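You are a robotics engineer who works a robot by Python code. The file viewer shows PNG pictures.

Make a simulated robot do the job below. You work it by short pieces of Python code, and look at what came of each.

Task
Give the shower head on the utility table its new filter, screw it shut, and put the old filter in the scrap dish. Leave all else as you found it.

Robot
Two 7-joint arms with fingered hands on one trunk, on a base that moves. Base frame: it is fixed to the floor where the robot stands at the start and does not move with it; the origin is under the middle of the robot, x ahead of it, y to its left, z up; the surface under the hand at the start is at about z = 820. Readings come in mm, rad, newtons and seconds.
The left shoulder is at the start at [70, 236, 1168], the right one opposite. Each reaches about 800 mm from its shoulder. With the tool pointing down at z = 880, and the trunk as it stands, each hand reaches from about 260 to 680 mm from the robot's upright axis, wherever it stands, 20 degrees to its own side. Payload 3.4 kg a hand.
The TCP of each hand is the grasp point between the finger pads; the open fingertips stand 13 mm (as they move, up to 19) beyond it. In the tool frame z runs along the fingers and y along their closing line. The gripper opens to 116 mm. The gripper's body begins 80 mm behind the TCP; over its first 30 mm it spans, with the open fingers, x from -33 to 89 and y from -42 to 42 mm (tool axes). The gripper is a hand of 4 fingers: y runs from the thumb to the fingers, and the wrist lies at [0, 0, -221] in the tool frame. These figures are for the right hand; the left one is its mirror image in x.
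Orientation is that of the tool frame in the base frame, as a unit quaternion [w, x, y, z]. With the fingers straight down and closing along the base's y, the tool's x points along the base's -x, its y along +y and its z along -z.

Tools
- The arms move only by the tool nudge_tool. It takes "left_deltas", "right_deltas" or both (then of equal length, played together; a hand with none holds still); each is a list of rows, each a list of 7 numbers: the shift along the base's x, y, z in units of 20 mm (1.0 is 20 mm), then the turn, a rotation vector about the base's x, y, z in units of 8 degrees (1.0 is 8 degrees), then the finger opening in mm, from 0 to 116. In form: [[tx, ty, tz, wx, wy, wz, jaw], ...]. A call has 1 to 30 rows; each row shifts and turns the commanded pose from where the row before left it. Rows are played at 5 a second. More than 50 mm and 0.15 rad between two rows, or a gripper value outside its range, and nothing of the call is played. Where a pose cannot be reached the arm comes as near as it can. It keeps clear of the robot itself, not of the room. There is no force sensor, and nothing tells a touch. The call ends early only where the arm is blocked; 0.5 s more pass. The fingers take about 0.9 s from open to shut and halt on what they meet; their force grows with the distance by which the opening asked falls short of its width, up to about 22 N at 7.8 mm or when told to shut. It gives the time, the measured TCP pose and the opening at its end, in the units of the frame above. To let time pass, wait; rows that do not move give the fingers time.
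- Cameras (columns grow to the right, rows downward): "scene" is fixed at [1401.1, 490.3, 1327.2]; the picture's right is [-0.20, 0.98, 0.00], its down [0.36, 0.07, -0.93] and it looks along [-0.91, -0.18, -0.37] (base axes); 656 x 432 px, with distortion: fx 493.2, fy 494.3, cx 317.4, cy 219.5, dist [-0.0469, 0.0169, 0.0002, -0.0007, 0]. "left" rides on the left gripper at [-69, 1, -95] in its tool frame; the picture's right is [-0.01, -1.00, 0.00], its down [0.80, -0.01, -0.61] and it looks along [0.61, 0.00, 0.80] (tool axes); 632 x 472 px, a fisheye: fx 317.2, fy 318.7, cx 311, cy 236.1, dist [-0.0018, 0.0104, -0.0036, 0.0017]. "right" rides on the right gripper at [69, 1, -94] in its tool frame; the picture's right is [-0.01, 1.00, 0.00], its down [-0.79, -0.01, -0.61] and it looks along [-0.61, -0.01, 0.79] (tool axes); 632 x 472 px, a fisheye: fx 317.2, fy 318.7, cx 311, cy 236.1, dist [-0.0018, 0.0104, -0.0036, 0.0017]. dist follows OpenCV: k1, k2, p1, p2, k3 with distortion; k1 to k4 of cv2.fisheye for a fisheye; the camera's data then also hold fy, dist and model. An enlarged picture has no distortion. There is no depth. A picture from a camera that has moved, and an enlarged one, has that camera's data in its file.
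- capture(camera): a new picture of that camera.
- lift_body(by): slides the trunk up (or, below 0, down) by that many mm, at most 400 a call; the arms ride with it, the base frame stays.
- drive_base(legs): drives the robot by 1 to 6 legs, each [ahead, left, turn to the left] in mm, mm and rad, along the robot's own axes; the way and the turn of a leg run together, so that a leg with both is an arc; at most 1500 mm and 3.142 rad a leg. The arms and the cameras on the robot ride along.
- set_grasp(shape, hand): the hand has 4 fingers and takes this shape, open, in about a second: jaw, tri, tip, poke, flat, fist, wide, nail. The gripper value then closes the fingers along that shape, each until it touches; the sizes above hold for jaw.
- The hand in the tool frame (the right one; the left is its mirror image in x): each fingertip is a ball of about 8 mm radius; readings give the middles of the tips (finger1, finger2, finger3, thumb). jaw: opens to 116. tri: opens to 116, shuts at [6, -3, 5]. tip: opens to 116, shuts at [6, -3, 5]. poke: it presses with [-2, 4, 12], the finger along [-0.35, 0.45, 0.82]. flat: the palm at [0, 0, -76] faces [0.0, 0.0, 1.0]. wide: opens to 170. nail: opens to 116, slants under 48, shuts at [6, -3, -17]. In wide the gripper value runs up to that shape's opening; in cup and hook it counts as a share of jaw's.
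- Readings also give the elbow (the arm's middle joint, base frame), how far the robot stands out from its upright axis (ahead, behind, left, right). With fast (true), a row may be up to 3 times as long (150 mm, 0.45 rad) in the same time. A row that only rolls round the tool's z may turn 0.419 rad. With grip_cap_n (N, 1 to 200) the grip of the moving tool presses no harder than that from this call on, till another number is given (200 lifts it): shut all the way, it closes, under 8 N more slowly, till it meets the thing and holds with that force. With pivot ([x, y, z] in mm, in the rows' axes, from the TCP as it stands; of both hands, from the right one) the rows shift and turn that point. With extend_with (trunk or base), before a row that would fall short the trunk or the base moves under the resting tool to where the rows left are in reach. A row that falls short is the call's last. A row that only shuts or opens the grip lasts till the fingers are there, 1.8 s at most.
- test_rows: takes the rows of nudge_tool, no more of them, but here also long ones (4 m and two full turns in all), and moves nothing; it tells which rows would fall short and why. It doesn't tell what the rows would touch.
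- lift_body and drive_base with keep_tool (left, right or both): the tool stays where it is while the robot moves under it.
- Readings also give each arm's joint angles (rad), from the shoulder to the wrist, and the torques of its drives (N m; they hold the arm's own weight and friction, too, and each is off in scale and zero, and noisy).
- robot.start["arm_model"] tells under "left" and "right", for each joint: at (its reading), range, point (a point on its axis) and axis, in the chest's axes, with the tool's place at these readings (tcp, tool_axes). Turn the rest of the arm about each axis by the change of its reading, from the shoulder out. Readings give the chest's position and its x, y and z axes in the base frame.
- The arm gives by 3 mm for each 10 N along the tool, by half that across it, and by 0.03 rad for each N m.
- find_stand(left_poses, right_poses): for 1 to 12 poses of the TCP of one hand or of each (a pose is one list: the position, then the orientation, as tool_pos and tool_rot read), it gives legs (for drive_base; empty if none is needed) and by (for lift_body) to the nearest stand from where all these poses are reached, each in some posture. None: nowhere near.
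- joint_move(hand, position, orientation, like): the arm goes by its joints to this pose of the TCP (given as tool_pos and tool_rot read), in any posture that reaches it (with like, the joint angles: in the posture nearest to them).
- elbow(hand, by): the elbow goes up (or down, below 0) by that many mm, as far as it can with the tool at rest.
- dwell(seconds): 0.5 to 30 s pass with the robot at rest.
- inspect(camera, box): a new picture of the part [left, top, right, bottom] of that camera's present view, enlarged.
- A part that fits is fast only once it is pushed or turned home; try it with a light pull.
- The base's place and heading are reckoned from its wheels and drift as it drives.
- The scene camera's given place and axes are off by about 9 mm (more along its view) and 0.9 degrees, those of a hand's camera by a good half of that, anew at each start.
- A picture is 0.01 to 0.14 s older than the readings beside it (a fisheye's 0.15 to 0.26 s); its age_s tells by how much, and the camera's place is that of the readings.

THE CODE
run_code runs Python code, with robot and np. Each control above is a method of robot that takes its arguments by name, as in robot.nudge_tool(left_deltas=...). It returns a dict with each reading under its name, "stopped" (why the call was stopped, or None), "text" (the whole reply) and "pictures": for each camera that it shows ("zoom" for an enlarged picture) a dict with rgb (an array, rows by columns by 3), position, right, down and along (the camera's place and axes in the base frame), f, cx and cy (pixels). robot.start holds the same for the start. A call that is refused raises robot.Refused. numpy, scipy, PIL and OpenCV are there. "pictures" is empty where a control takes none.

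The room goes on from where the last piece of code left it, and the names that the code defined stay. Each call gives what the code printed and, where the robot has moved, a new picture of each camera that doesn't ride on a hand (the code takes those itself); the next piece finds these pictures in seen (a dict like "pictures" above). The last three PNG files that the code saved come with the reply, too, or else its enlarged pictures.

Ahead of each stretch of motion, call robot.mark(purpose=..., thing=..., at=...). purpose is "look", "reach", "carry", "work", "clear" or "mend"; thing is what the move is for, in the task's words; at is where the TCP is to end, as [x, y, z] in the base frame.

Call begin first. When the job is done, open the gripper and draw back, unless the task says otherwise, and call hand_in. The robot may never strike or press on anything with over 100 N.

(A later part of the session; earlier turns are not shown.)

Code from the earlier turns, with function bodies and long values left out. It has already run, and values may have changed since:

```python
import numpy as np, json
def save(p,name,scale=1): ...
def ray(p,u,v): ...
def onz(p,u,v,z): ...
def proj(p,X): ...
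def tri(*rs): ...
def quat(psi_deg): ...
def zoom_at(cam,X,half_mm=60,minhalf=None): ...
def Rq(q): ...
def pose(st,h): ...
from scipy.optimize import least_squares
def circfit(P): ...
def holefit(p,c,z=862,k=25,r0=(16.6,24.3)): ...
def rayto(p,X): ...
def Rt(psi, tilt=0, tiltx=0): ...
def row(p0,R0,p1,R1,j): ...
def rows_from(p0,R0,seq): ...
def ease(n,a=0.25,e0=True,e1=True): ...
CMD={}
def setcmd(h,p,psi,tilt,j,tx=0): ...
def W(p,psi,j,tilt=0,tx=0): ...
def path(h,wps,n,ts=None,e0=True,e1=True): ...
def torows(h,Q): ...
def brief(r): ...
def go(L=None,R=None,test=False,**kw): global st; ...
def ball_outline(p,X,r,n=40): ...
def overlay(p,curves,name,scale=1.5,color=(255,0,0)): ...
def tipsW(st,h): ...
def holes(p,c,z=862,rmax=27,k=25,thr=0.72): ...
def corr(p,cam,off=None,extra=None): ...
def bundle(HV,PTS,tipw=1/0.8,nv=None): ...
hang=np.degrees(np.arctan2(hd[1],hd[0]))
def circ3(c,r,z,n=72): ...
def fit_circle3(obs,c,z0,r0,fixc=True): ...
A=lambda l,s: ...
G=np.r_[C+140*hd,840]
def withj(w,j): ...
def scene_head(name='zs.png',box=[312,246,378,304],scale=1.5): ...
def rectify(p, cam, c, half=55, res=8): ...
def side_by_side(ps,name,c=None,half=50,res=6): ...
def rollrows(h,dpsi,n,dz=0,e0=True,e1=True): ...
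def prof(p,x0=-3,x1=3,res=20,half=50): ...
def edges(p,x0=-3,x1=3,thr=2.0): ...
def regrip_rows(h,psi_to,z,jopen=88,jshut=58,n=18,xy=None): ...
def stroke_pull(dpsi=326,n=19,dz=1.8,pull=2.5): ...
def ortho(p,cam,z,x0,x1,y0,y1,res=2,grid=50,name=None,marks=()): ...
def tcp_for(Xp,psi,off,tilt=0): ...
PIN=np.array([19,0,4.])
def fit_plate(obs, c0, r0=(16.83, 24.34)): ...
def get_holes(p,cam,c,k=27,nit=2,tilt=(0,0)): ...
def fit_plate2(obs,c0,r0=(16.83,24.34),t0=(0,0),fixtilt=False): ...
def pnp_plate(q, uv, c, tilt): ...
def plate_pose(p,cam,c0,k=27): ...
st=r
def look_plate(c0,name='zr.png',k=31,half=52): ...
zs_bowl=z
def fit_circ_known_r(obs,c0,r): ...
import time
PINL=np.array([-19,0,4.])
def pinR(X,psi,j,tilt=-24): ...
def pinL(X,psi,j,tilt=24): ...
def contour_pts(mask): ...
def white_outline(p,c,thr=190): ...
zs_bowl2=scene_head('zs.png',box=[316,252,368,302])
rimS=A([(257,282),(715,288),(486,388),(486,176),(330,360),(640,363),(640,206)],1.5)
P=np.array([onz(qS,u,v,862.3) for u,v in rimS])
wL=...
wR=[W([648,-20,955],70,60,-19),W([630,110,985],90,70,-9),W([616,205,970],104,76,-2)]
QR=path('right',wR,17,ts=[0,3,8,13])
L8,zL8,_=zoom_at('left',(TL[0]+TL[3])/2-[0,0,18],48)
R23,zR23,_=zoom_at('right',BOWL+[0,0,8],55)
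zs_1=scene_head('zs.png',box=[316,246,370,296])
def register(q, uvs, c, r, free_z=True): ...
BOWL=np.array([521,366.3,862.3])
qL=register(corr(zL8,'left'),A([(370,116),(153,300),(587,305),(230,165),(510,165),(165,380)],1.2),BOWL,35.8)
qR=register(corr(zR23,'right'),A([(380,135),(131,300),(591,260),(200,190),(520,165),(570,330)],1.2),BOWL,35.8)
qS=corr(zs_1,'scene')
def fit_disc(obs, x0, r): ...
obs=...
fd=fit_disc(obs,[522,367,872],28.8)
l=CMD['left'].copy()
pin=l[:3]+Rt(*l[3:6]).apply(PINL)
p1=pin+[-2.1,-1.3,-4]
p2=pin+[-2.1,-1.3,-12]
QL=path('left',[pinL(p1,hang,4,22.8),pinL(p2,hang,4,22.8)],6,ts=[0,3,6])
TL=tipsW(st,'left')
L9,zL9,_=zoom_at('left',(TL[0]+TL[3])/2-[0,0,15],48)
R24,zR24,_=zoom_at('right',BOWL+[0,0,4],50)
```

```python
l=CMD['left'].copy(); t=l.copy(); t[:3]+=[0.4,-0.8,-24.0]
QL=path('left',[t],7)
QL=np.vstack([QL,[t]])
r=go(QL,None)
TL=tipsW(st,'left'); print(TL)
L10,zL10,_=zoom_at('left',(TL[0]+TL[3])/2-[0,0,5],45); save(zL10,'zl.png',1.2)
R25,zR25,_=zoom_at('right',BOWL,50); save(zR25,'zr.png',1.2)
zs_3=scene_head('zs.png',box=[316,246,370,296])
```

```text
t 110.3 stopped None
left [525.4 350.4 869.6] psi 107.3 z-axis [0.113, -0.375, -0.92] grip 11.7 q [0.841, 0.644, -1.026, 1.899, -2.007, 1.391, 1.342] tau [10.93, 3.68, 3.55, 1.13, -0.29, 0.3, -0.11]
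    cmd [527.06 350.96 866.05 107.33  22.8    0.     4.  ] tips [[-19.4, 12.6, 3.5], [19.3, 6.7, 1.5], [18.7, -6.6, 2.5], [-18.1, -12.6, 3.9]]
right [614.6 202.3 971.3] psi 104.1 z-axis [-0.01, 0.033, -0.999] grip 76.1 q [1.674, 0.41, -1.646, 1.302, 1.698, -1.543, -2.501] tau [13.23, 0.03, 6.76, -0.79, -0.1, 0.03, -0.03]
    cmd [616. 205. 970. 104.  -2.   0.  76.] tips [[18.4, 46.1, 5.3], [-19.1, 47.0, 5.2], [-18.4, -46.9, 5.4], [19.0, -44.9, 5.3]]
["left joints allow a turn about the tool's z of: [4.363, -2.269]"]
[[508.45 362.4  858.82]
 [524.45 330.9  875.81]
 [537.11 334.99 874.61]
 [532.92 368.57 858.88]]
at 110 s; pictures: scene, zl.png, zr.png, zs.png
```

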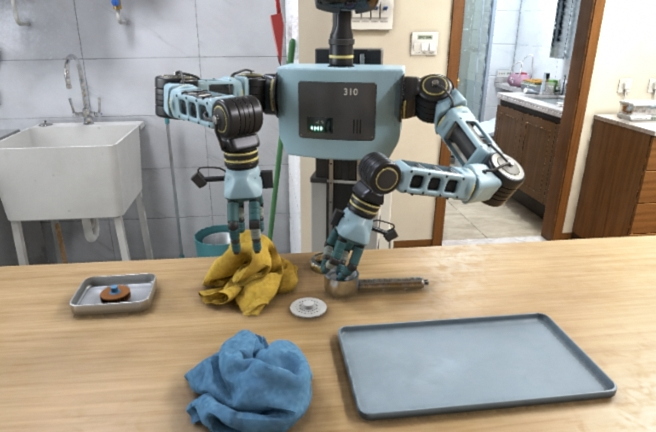

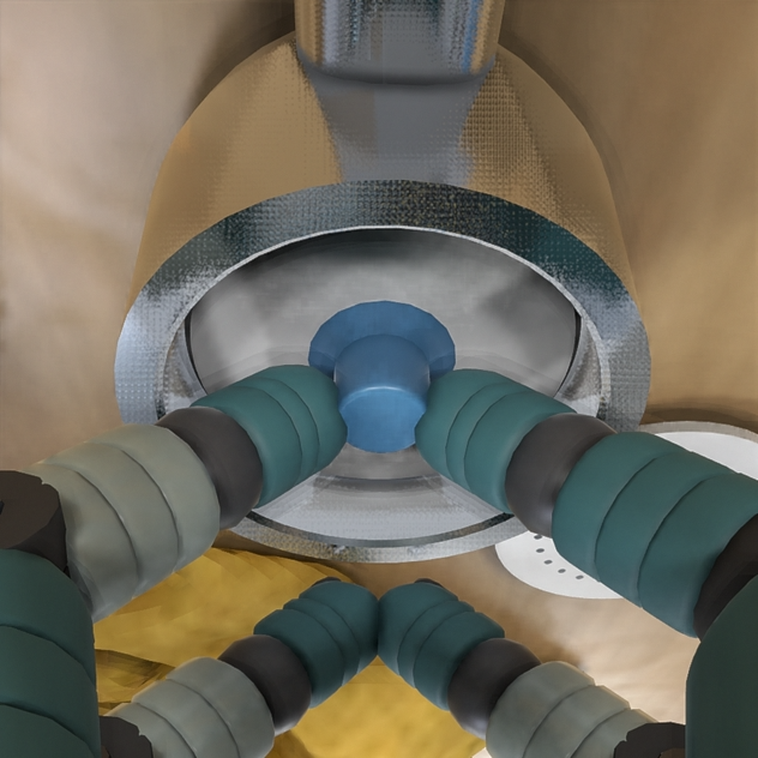

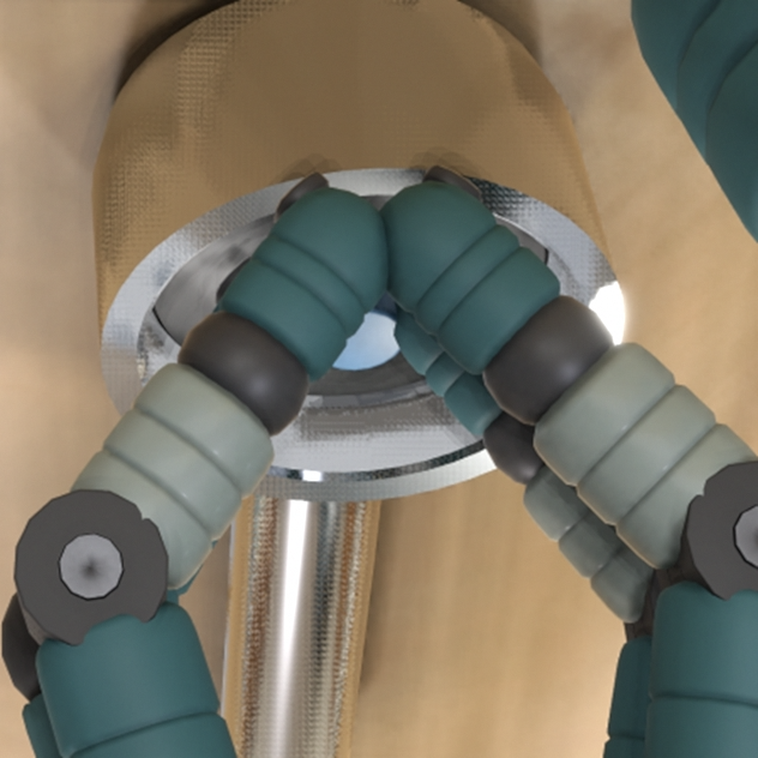

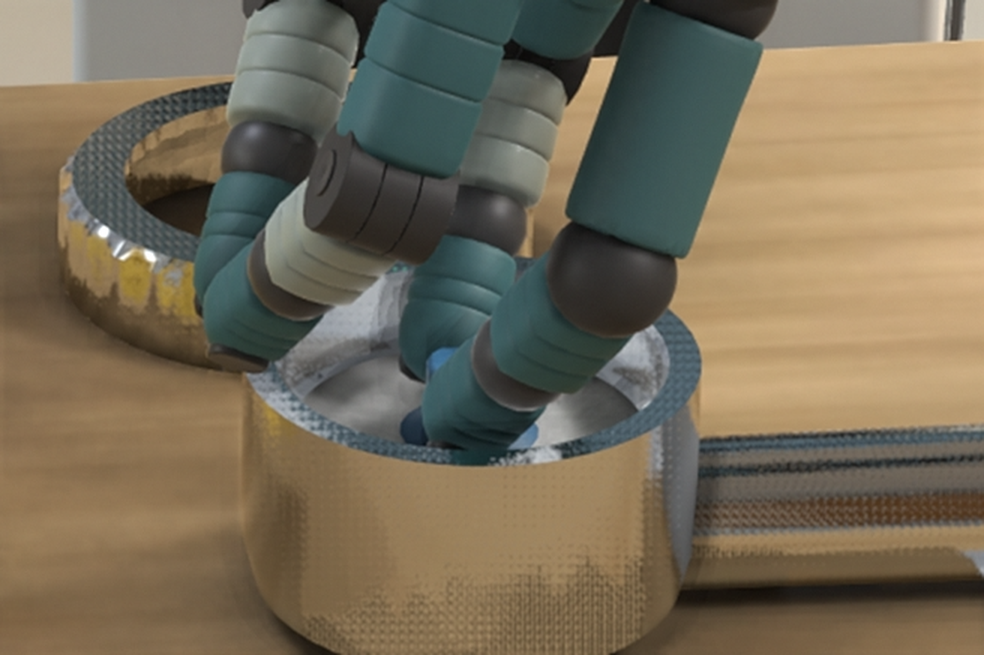

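```python
l=CMD['left'].copy()
def dz_(w,dz,j): w=np.array(w,float); w[2]+=dz; w[6]=j; return w
Q0=[dz_(l,1.5,12),dz_(l,2.5,20),dz_(l,5,21),dz_(l,14,22)]
CMDl=CMD['left'].copy(); CMD['left']=Q0[-1]
Q1=path('left',[dz_(l,30,26),W([512,405,906],106.6,36,17),W([488,482,890],106.2,44,7),W([483.5,502.3,862],106,46,4)],14,ts=[0,1.6,5,9.5,13],e0=False)
CMD['left']=CMDl; QL=np.vstack([Q0,Q1])
QR=np.vstack([[CMD['right']]*6,path('right',[W([610,270,930],108,76,-1),W([605,316.5,858],110,76,0)],12,ts=[0,4.5,10])])
go(QL,QR,test=True)
robot.mark(purpose='reach',thing='shower head spray plate (right hand) and handle (left hand)',at=[604,315,833])
r=go(QL,QR)
zs_4=scene_head('zs.png',box=[320,256,364,292]); side_by_side([zs_bowl,zs_4],'cmp.png',c=[521,366,855],half=40,res=7)
pp=look_plate([604,314.5,828])
TL=tipsW(st,'left'); r=robot.capture(camera='left'); L11=r['pictures']['left']; qL=corr(L11,'left'); overlay(qL,[ball_outline(qL,X,8) for X in TL],'l.png',1.5)
```

```text
left_deltas 18 max step mm 21.1 rad 0.044
right_deltas 18 max step mm 17.2 rad 0.017
every row is in reach
left fingertips at the last pose, as now bent (base frame): [[465.0, 516.0, 858.0], [481.0, 481.0, 863.0], [494.0, 485.0, 863.0], [490.0, 522.0, 858.0]]
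right fingertips at the last pose, as now bent (base frame): [[567.0, 281.0, 854.0], [554.0, 317.0, 854.0], [641.0, 348.0, 854.0], [653.0, 312.0, 854.0]]
t 114.6 stopped None
left [482.5 500.8 863.2] psi 106.0 z-axis [0.018, -0.069, -0.997] grip 45.4 q [0.833, 0.981, -1.009, 2.07, -1.929, 1.613, 1.239] tau [12.8, 3.44, 5.7, 1.96, 0.01, 0.0, -0.02]
    cmd [483.5 502.3 862.  106.    4.    0.   46. ] tips [[-19.5, 29.4, 4.7], [19.1, 29.9, 4.3], [19.0, -29.5, 3.7], [-18.1, -29.8, 3.8]]
right [605.  315.8 860.1] psi 110.1 z-axis [-0.003, 0.002, -1.0] grip 76.1 q [1.497, 0.024, -1.758, 1.002, 1.611, -1.37, -2.515] tau [14.07, 0.52, 5.9, -0.2, -0.05, -0.14, 0.04]
    cmd [605.  316.5 858.  110.   -0.    0.   76. ] tips [[18.4, 46.1, 5.3], [-19.1, 47.0, 5.2], [-18.4, -46.9, 5.4], [19.0, -44.9, 5.3]]
["left joints allow a turn about the tool's z of: [4.189, -1.92]", "right joints allow a turn about the tool's z of: [5.585, -0.349]"]
plate (array([605.15, 313.76, 828.99]), array([ 0.03,  0.27, -3.9 ]), 0.18276038662612504, 48, 55)
tips above plate top [25.7  26.08 25.85 25.67] radial [48.42 51.01 51.64 48.53] plate in tool [ 2.07  0.49 31.11]
at 115 s; pictures: scene, cmp.png, zr.png, l.png
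```

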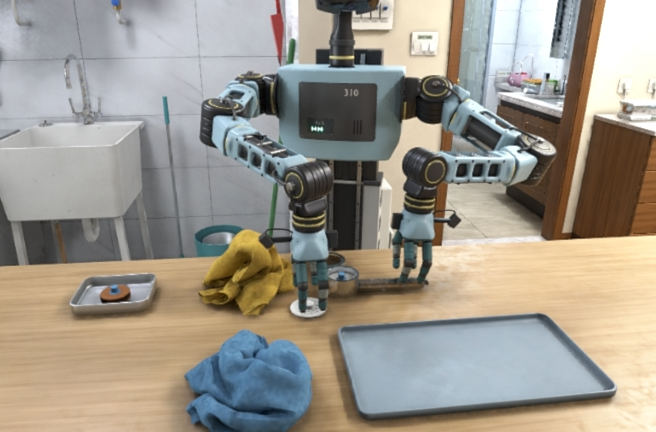

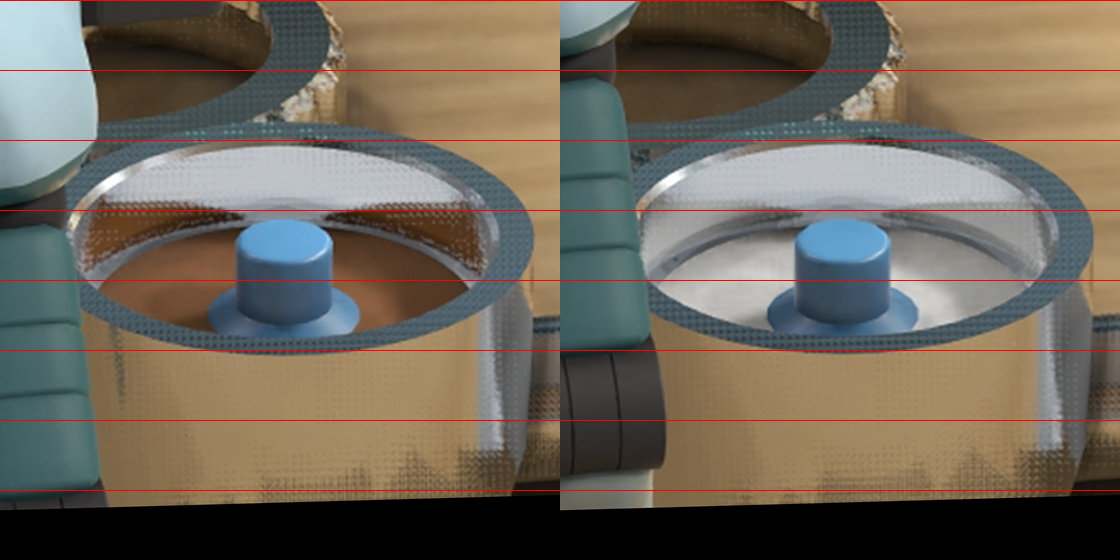

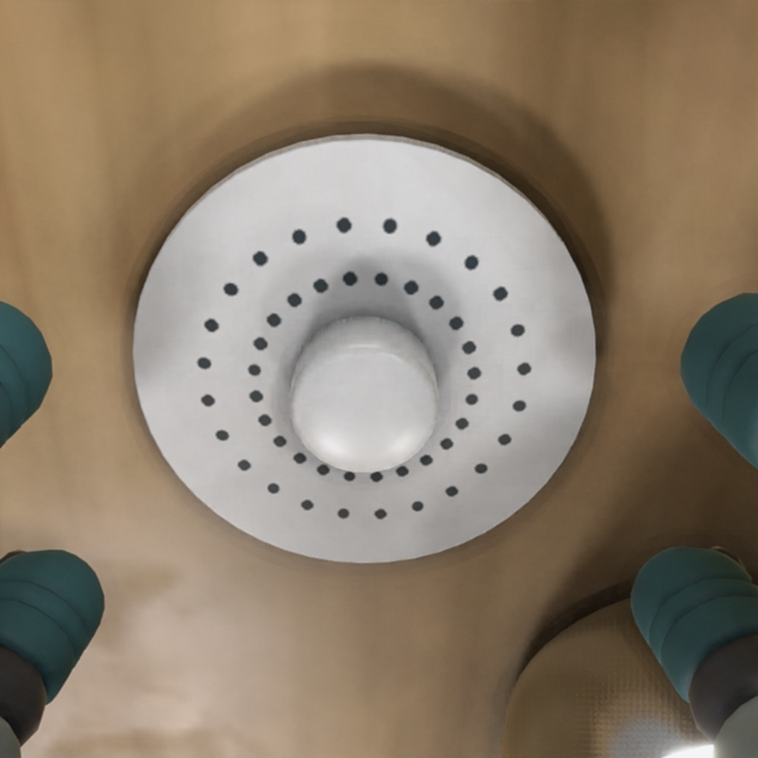

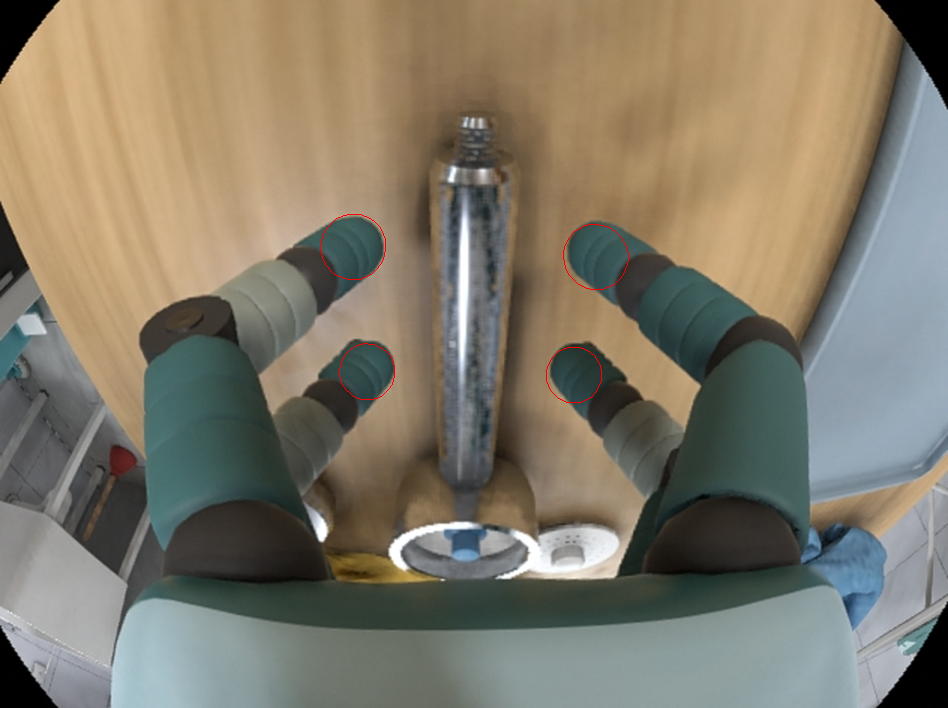

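```python
l=CMD['left'].copy(); gl=l.copy(); gl[:3]+=[-0.3,-0.3,-26.2]; gl[6]=36
QL=np.vstack([path('left',[gl],6),[withj(gl,j) for j in (28,20,10)]])
c=CMD['right'].copy(); gr=c.copy(); gr[:3]+=[0.1,-1.7,-27.8]; gr[6]=71
QR=np.vstack([path('right',[gr],8),[gr]])
r=go(QL,QR,grip_cap_n=200)
pp=look_plate([605,313.8,829])
zs_5=scene_head('zs.png',box=[284,280,340,326])
_,zl,_=zoom_at('left',[*G[:2],834],45); save(zl,'zl.png',1.0)
print(tipsW(st,'right'),tipsW(st,'left'))
```

```text
t 116.9 stopped None
left [481.5 498.9 836. ] psi 106.1 z-axis [0.02, -0.073, -0.997] grip 24.0 q [0.791, 0.967, -1.04, 2.039, -1.983, 1.553, 1.227] tau [12.04, 4.87, 5.99, 2.04, 0.02, 0.03, -0.07]
    cmd [483.2 502.  835.8 106.    4.    0.   10. ] tips [[-18.6, 17.1, 4.1], [19.3, 17.3, 3.7], [19.2, -17.2, 4.8], [-17.8, -17.4, 2.2]]
right [604.1 313.3 832.2] psi 110.2 z-axis [-0.002, 0.001, -1.0] grip 70.6 q [1.443, 0.012, -1.772, 0.967, 1.58, -1.332, -2.532] tau [10.43, -0.46, 4.05, -0.4, -0.07, -0.15, -0.05]
    cmd [605.1 314.8 830.2 110.   -0.    0.   71. ] tips [[19.1, 43.2, 5.1], [-19.3, 43.1, 5.1], [-18.6, -42.7, 5.3], [18.9, -44.3, 4.4]]
["left joints allow a turn about the tool's z of: [4.189, -2.094]", "right joints allow a turn about the tool's z of: [5.411, -0.349]"]
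plate (array([605.23, 314.16, 828.44]), array([ 0.02,  0.12, -4.31]), 0.3431744884032984, 44, 54)
tips above plate top [-1.41 -1.28 -1.48 -0.71] radial [48.65 48.31 45.16 47.08] plate in tool [-0.41 -1.36  3.76]
[[570.15 280.46 827.12]
 [556.98 316.53 827.18]
 [637.74 345.51 826.88]
 [652.19 310.87 827.72]] [[460.01 511.68 830.52]
 [470.29 475.34 833.78]
 [503.43 484.93 832.65]
 [493.34 520.62 832.45]]
at 117 s; pictures: scene, zr.png, zs.png, zl.png
```

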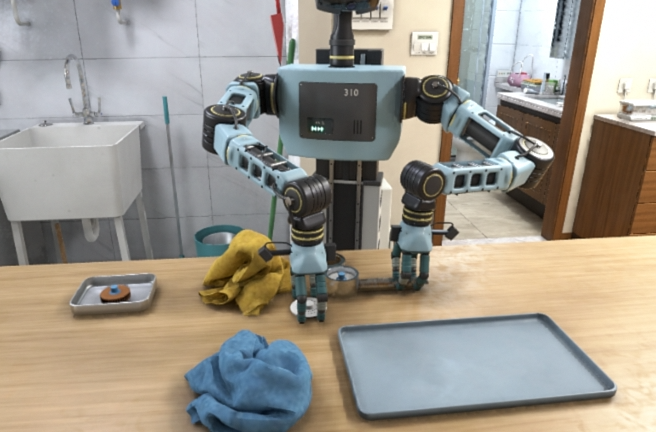

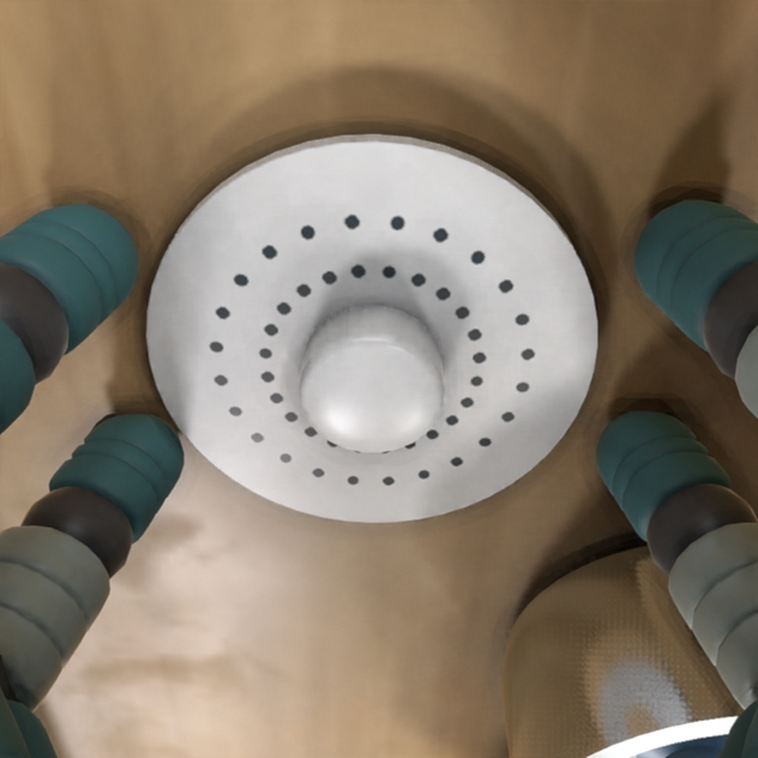

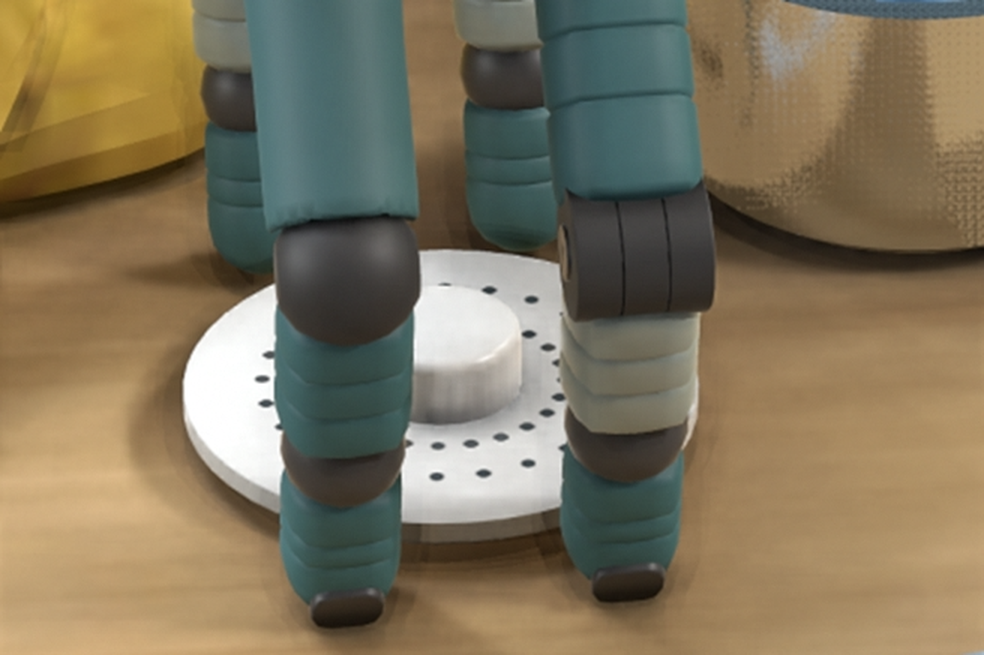

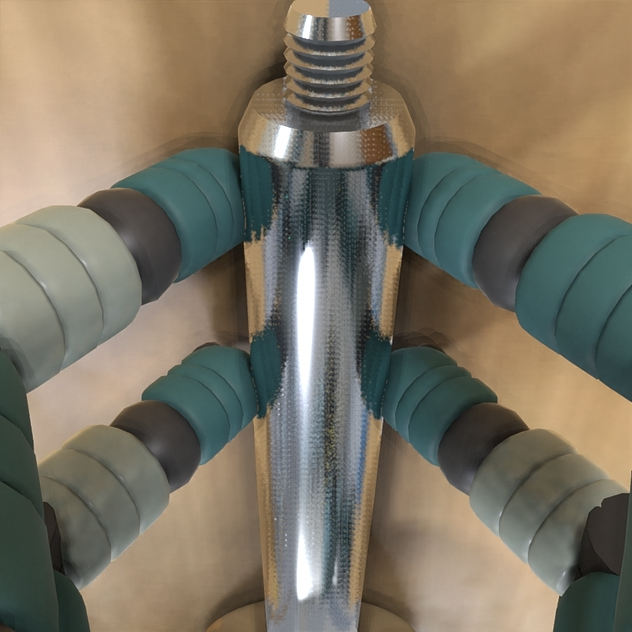

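```python
c=CMD['right'].copy(); c[:3]+=Rt(110).apply([-0.4,-1.0,0])
r=go(None,np.array([withj(c,j) for j in (66,61,55,49)]),grip_cap_n=7)
pp=look_plate([605,313.8,829])
zs_6=scene_head('zs.png',box=[284,280,340,326])
```

```text
t 118.0 stopped None
left [481.7 499.  835.9] psi 106.1 z-axis [0.02, -0.073, -0.997] grip 24.0 q [0.791, 0.969, -1.04, 2.039, -1.981, 1.553, 1.225] tau [12.76, 4.38, 5.77, 2.15, -0.08, 0.1, -0.02]
    cmd [483.2 502.  835.8 106.    4.    0.   10. ] tips [[-18.6, 17.1, 4.1], [19.3, 17.3, 3.7], [19.2, -17.2, 4.8], [-17.8, -17.4, 2.2]]
right [605.  314.3 834. ] psi 110.1 z-axis [-0.001, -0.002, -1.0] grip 56.0 q [1.443, 0.007, -1.77, 0.958, 1.581, -1.333, -2.534] tau [10.75, 0.6, 3.62, -0.08, -0.2, 0.02, 0.01]
    cmd [605.9  315.52 830.2  110.    -0.     0.    49.  ] tips [[18.8, 36.9, 5.4], [-19.8, 36.0, 4.0], [-18.4, -36.3, 3.7], [18.3, -35.6, 3.6]]
["right joints allow a turn about the tool's z of: [5.411, -0.349]"]
plate (array([602.66, 313.14, 828.71]), array([ 0.18, -0.05, -2.78]), 0.3007666449059994, 45, 57)
tips above plate top [-0.08  1.2   1.58  1.79] radial [39.   38.98 43.14 42.22] plate in tool [0.28 2.58 5.3 ]
at 118 s; pictures: scene, zr.png, zs.png
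```

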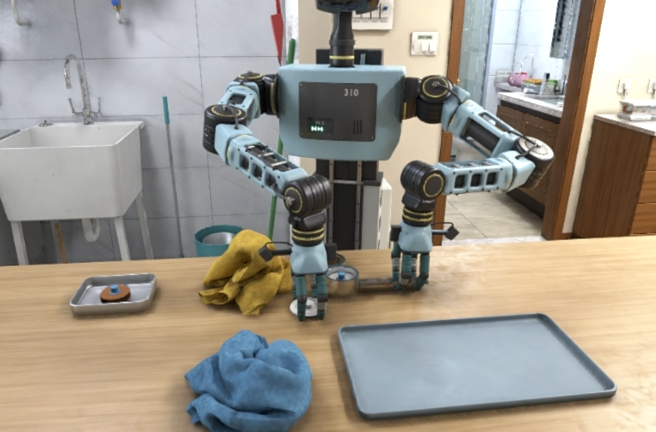

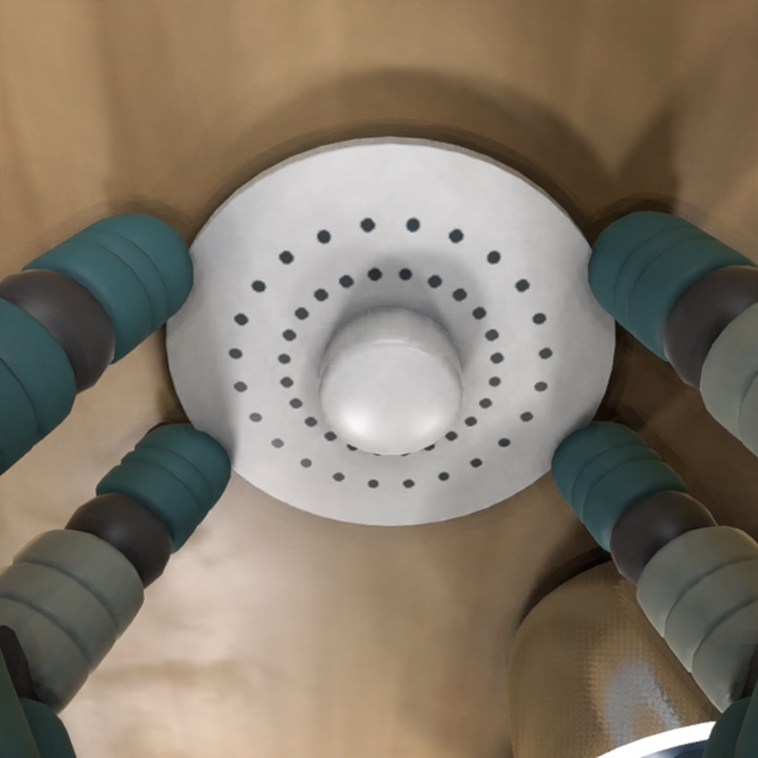

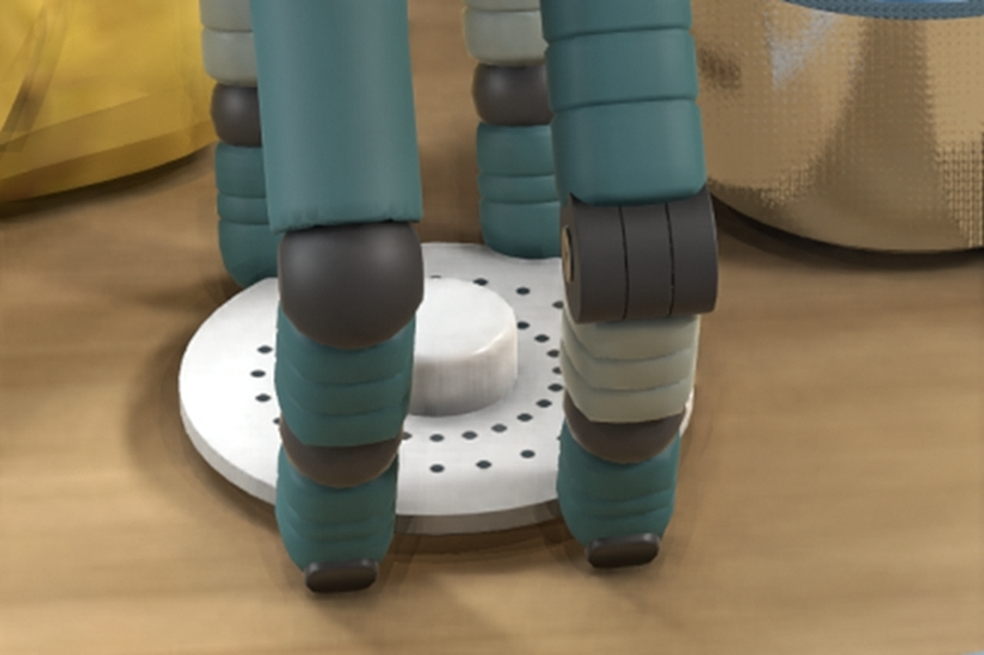

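```python
pp=look_plate([603,313.3,829])
q=corr(zoom_at('right',[603,313.3,829],52)[1],'right'); T=tipsW(st,'right')
overlay(q,[ball_outline(q,X,8) for X in T],'zr.png',1.3)
zs_7=scene_head('zs.png',box=[284,280,340,326]); print(plate_pose(zs_7,'scene',[603,314,828],17)); print(plate_pose(zs_5,'scene',[604,314,828],17))
```

```text
plate (array([602.66, 313.13, 828.72]), array([ 0.19, -0.03, -2.78]), 0.3085146568851702, 44, 52)
tips above plate top [-0.11  1.19  1.59  1.78] radial [38.99 38.98 43.15 42.23] plate in tool [0.29 2.59 5.29]
(array([602.09, 313.75, 826.61]), array([ 0.13,  0.06, -2.29]), 0.8273654022993997, 20, 26)
(array([605.02, 315.02, 827.31]), array([ 0.2 ,  0.05, -3.86]), 0.8260202485577576, 18, 23)
at 118 s; pictures: zr.png, zs.png
```

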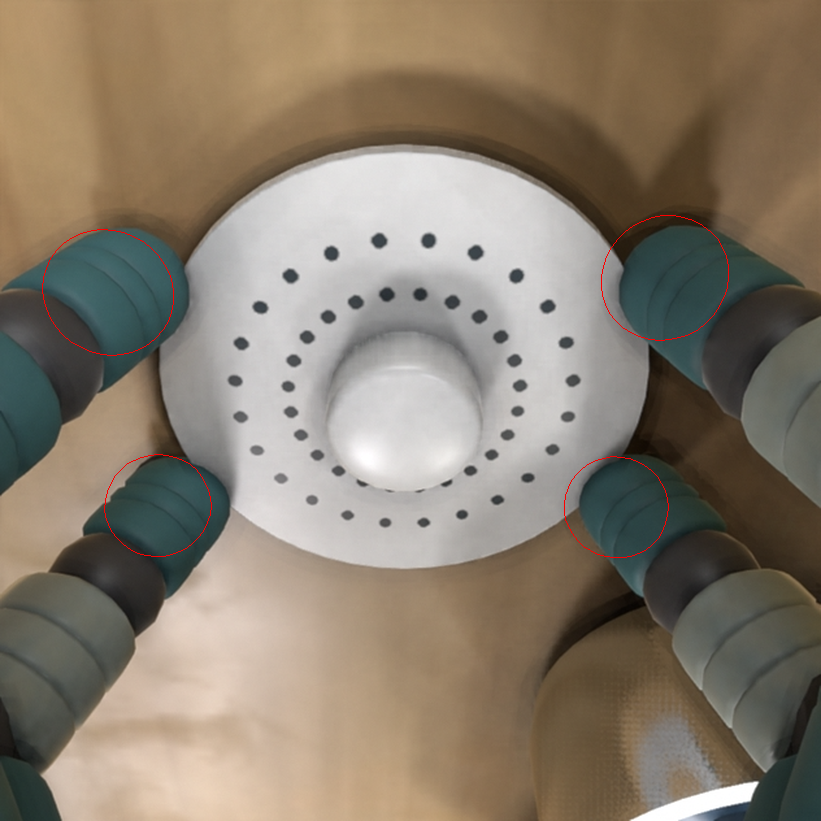

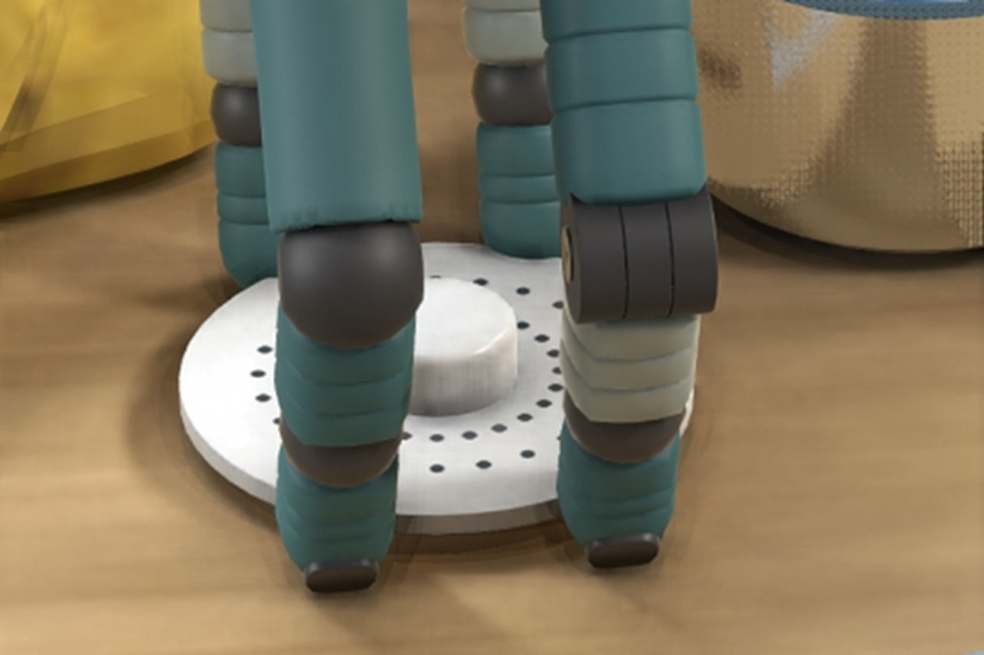

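```python
robot.mark(purpose='carry',thing='shower head spray plate',at=[521,366,872])
c=CMD['right'].copy(); c[2]+=15
r=go(None,path('right',[c],4),grip_cap_n=4)
p_,R_=pose(st,'right')
pp=look_plate(p_+[0,0,-5.5])
zs_8=scene_head('zs.png',box=[284,274,340,320])
```

```text
t 119.4 stopped None
left [481.9 499.  835.9] psi 106.0 z-axis [0.02, -0.073, -0.997] grip 24.0 q [0.789, 0.97, -1.04, 2.04, -1.981, 1.553, 1.227] tau [12.45, 3.94, 5.89, 2.07, -0.09, 0.06, -0.03]
    cmd [483.2 502.  835.8 106.    4.    0.   10. ] tips [[-18.6, 17.1, 4.1], [19.3, 17.3, 3.7], [19.2, -17.2, 4.8], [-17.8, -17.4, 2.2]]
right [604.5 314.  846.6] psi 110.2 z-axis [-0.004, 0.001, -1.0] grip 49.8 q [1.464, 0.023, -1.754, 0.99, 1.585, -1.356, -2.522] tau [13.51, -0.84, 5.78, -0.43, -0.05, -0.13, -0.05]
    cmd [605.9  315.52 845.2  110.    -0.     0.    49.  ] tips [[18.7, 33.2, 4.7], [-18.5, 31.8, 3.6], [-19.2, -31.4, 5.3], [19.2, -32.5, 3.9]]
["right joints allow a turn about the tool's z of: [5.585, -0.349]"]
plate (array([605.86, 314.29, 837.83]), array([ 4.4 ,  1.96, -2.36]), 0.3025194220069529, 42, 50)
tips above plate top [1.16 2.66 6.02 7.21] radial [39.22 38.1  35.74 36.45] plate in tool [ 0.22 -1.41  8.77]
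at 119 s; pictures: scene, zr.png, zs.png
```

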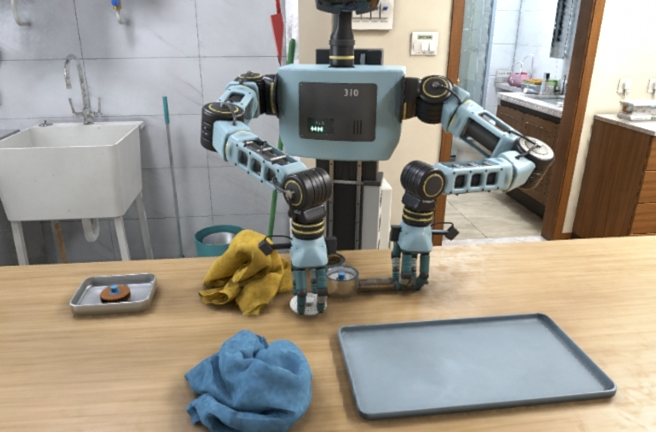

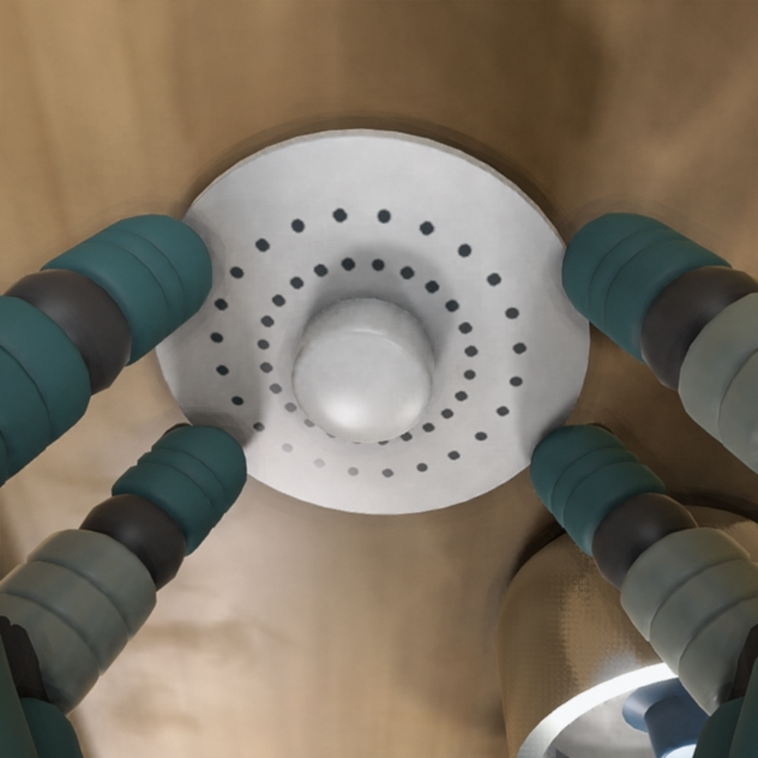

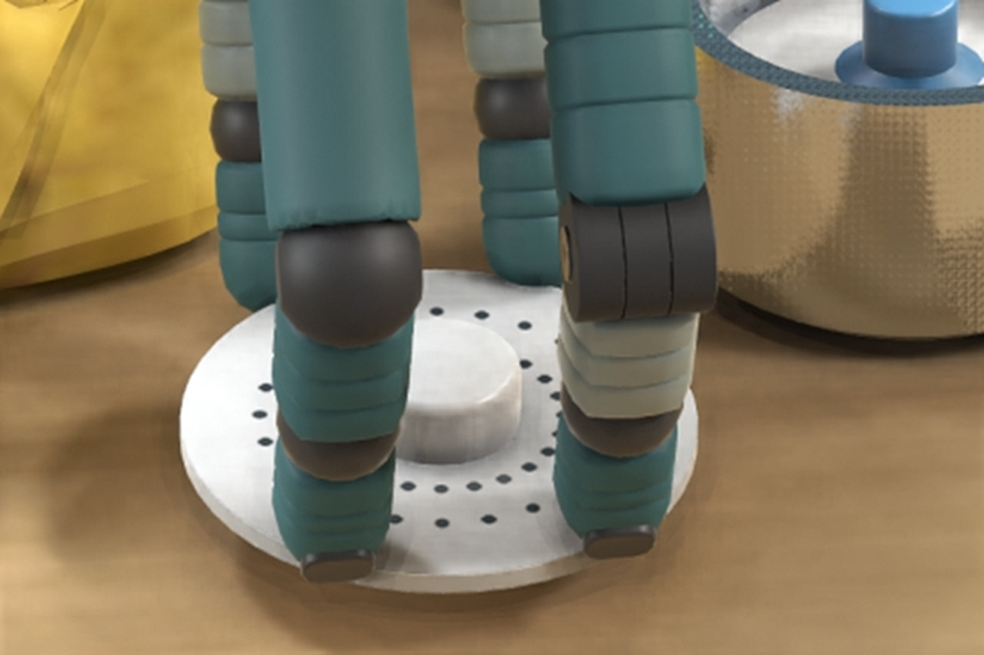

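```python
time.sleep(0.6)
r=robot.capture(camera='right')
pp=look_plate([605,314,828.5])
zs_9=scene_head('zs.png',box=[284,274,340,320]); print(plate_pose(zs_9,'scene',[605,314,827.3],17))
```

```text
plate (array([605.88, 314.01, 836.19]), array([ 2.08,  9.51, -2.58]), 2.8956997432582945, 18, 48)
tips above plate top [ 0.04  6.67 10.59  6.51] radial [39.04 38.17 35.94 36.37] plate in tool [ 0.49 -1.35 10.4 ]
(array([ 917.97,  373.7 , 1035.54]), array([-3.62, 31.28,  1.65]), 4.603729412600592, 8, 19)
at 119 s; pictures: zr.png, zs.png
```

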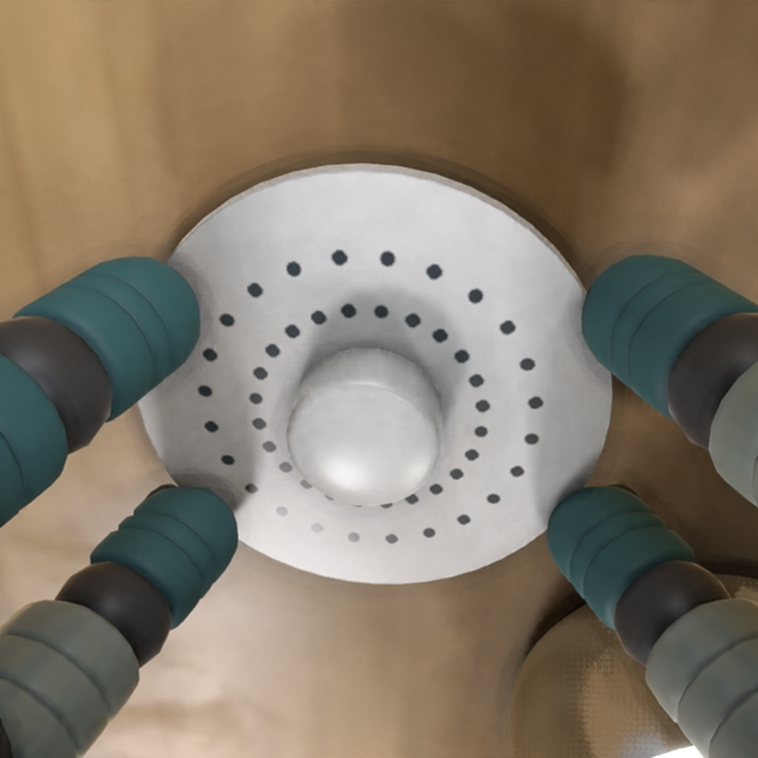

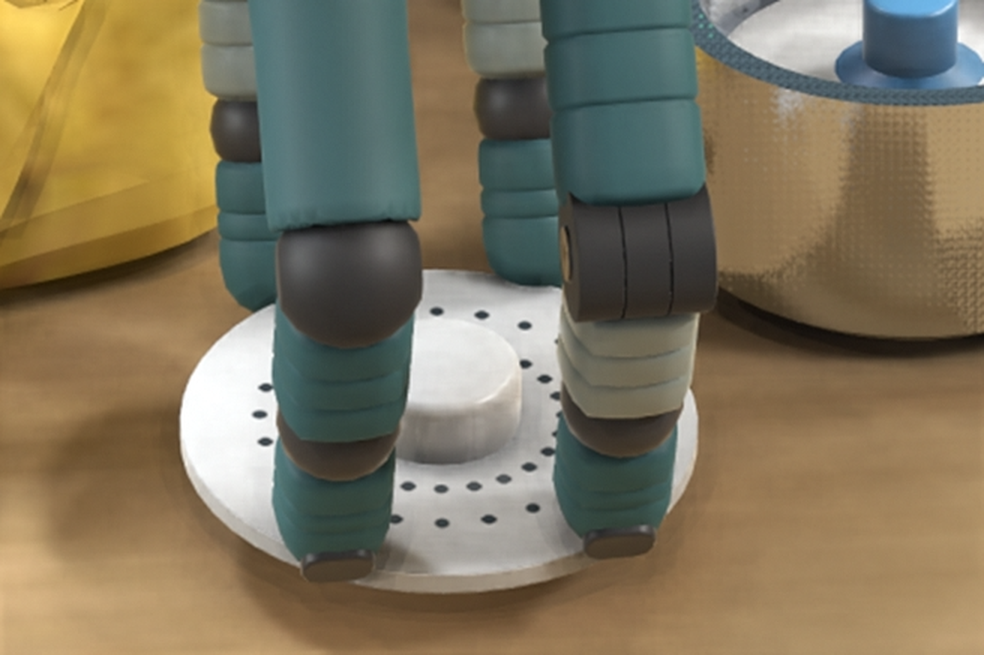

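```python
robot.mark(purpose='mend',thing='shower head spray plate',at=[599,333,841])
t=tcp_for([605.8+1.0,314.0+1.4,845.0],110,PIN,-2); print(t)
c=CMD['right'].copy()
QR=path('right',[dz_(c,4,48),W(t,110,34,-2)],6,ts=[0,2,6])
r=go(None,QR)
pp=look_plate([605.5,314,828.5]); T=tipsW(st,'right'); print('pinch',(T[0]+T[3])/2, 'd',pp[0]-(T[0]+T[3])/2)
q=corr(zoom_at('right',[605.5,314,833],45)[1],'right'); overlay(q,[ball_outline(q,X,8) for X in T],'zr.png',1.2)
zs_9=scene_head(None,box=[284,274,340,320]); qS=corr(zs_9,'scene'); overlay(qS,[ball_outline(qS,X,8) for X in T],'zs.png',1.5); print(plate_pose(zs_9,'scene',[605,314,827.3],17))
```

```text
[600.35 333.11 849.66]
t 121.8 stopped None
left [482.  499.  835.8] psi 106.1 z-axis [0.02, -0.073, -0.997] grip 23.7 q [0.789, 0.969, -1.04, 2.04, -1.981, 1.553, 1.227] tau [12.4, 4.13, 5.84, 2.03, -0.05, 0.06, -0.05]
    cmd [483.2 502.  835.8 106.    4.    0.   10. ] tips [[-18.6, 17.1, 4.1], [19.3, 17.3, 3.7], [19.2, -17.2, 4.8], [-17.8, -17.4, 2.2]]
right [598.6 331.2 849.9] psi 110.2 z-axis [-0.014, 0.036, -0.999] grip 32.7 q [1.457, 0.002, -1.728, 0.983, 1.592, -1.353, -2.512] tau [13.92, 0.04, 5.4, 0.04, -0.12, -0.06, 0.0]
    cmd [600.35 333.11 849.66 110.    -2.     0.    34.  ] tips [[19.3, 25.3, 4.6], [-19.2, 23.8, 5.2], [-19.6, -25.4, 5.0], [18.2, -24.9, 5.6]]
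["right joints allow a turn about the tool's z of: [5.585, -0.349]"]
plate (array([604.02, 313.68, 829.06]), array([-0.04,  0.03, -0.69]), 0.18380980260996235, 42, 46)
tips above plate top [15.51 16.43 16.61 14.51] radial [24.35 44.07 46.32 25.87] plate in tool [19.1   0.96 20.11]
pinch [604.81 313.73 844.08] d [ -0.8   -0.05 -15.01]
(array([604.61, 314.19, 827.16]), array([ 0.11,  0.  , -0.1 ]), 0.13551188530713623, 39, 39)
at 122 s; pictures: scene, zr.png, zs.png
```

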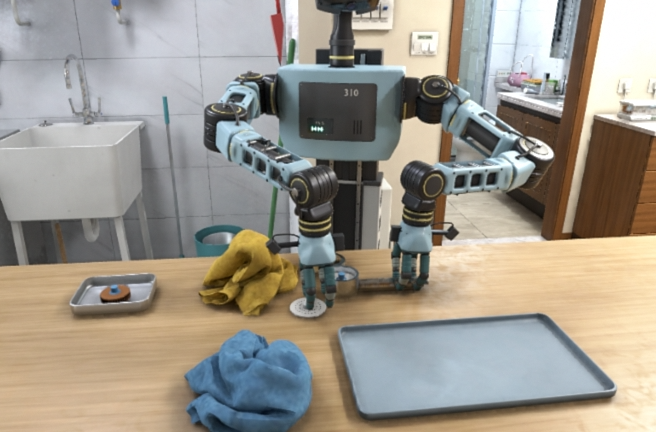

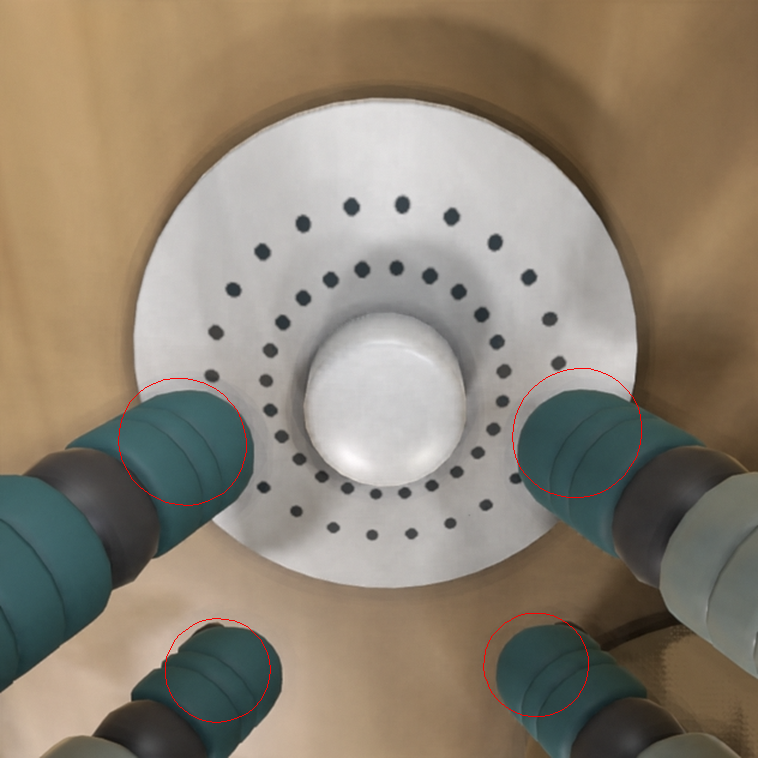

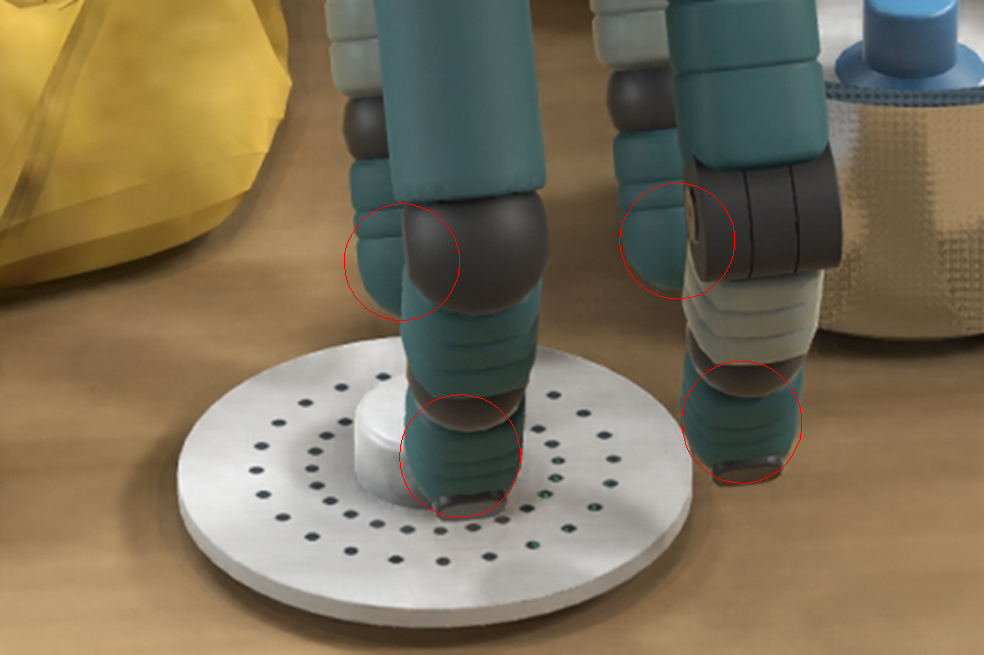

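```python
c=CMD['right'].copy(); c[:3]+=[0.2,-0.6,-9.2]; c[6]=27
QR=np.vstack([path('right',[c],4),[withj(c,j) for j in (23,18,12)]])
r=go(None,QR,grip_cap_n=7)
def look_knob(c0,box):
    pp=look_plate(c0,name=None,half=45); T=tipsW(st,'right'); print('pinch',(T[0]+T[3])/2, 'd',pp[0]-(T[0]+T[3])/2)
    z=zoom_at('right',(T[0]+T[3])/2-[0,0,5],42)[1]; save(z,'zr.png',1.2)
    zs=scene_head('zs.png',box=box); return pp,z,zs
pp,zk1,zsk1=look_knob([604.3,313.9,828.5],[288,282,332,324])
```

```text
t 124.1 stopped None
left [482.  499.  835.9] psi 106.1 z-axis [0.02, -0.073, -0.997] grip 23.8 q [0.789, 0.969, -1.04, 2.04, -1.983, 1.553, 1.227] tau [12.55, 4.1, 5.55, 2.1, -0.02, 0.07, -0.03]
    cmd [483.2 502.  835.8 106.    4.    0.   10. ] tips [[-18.6, 17.1, 4.1], [19.4, 17.0, 3.4], [18.5, -17.7, 4.3], [-17.8, -17.4, 2.2]]
right [599.  329.5 840.9] psi 110.2 z-axis [-0.014, 0.036, -0.999] grip 19.1 q [1.44, -0.005, -1.733, 0.963, 1.583, -1.34, -2.522] tau [13.76, -0.16, 5.33, -0.03, -0.12, -0.08, 0.02]
    cmd [600.55 332.51 840.46 110.    -2.     0.    12.  ] tips [[18.6, 14.7, 3.2], [-17.9, 8.0, 1.3], [-19.2, -6.7, 0.9], [19.5, -17.1, 4.2]]
["right joints allow a turn about the tool's z of: [5.585, -0.349]"]
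plate (array([606.63, 315.01, 829.24]), array([-0.15,  0.02, -1.4 ]), 0.4529076158637038, 24, 27)
tips above plate top [ 7.78 11.12 11.54  6.66] radial [17.   35.65 35.75 15.26] plate in tool [16.68 -2.15 11.02]
pinch [606.65 312.18 836.46] d [-0.02  2.82 -7.22]
at 124 s; pictures: scene, zr.png, zs.png
```

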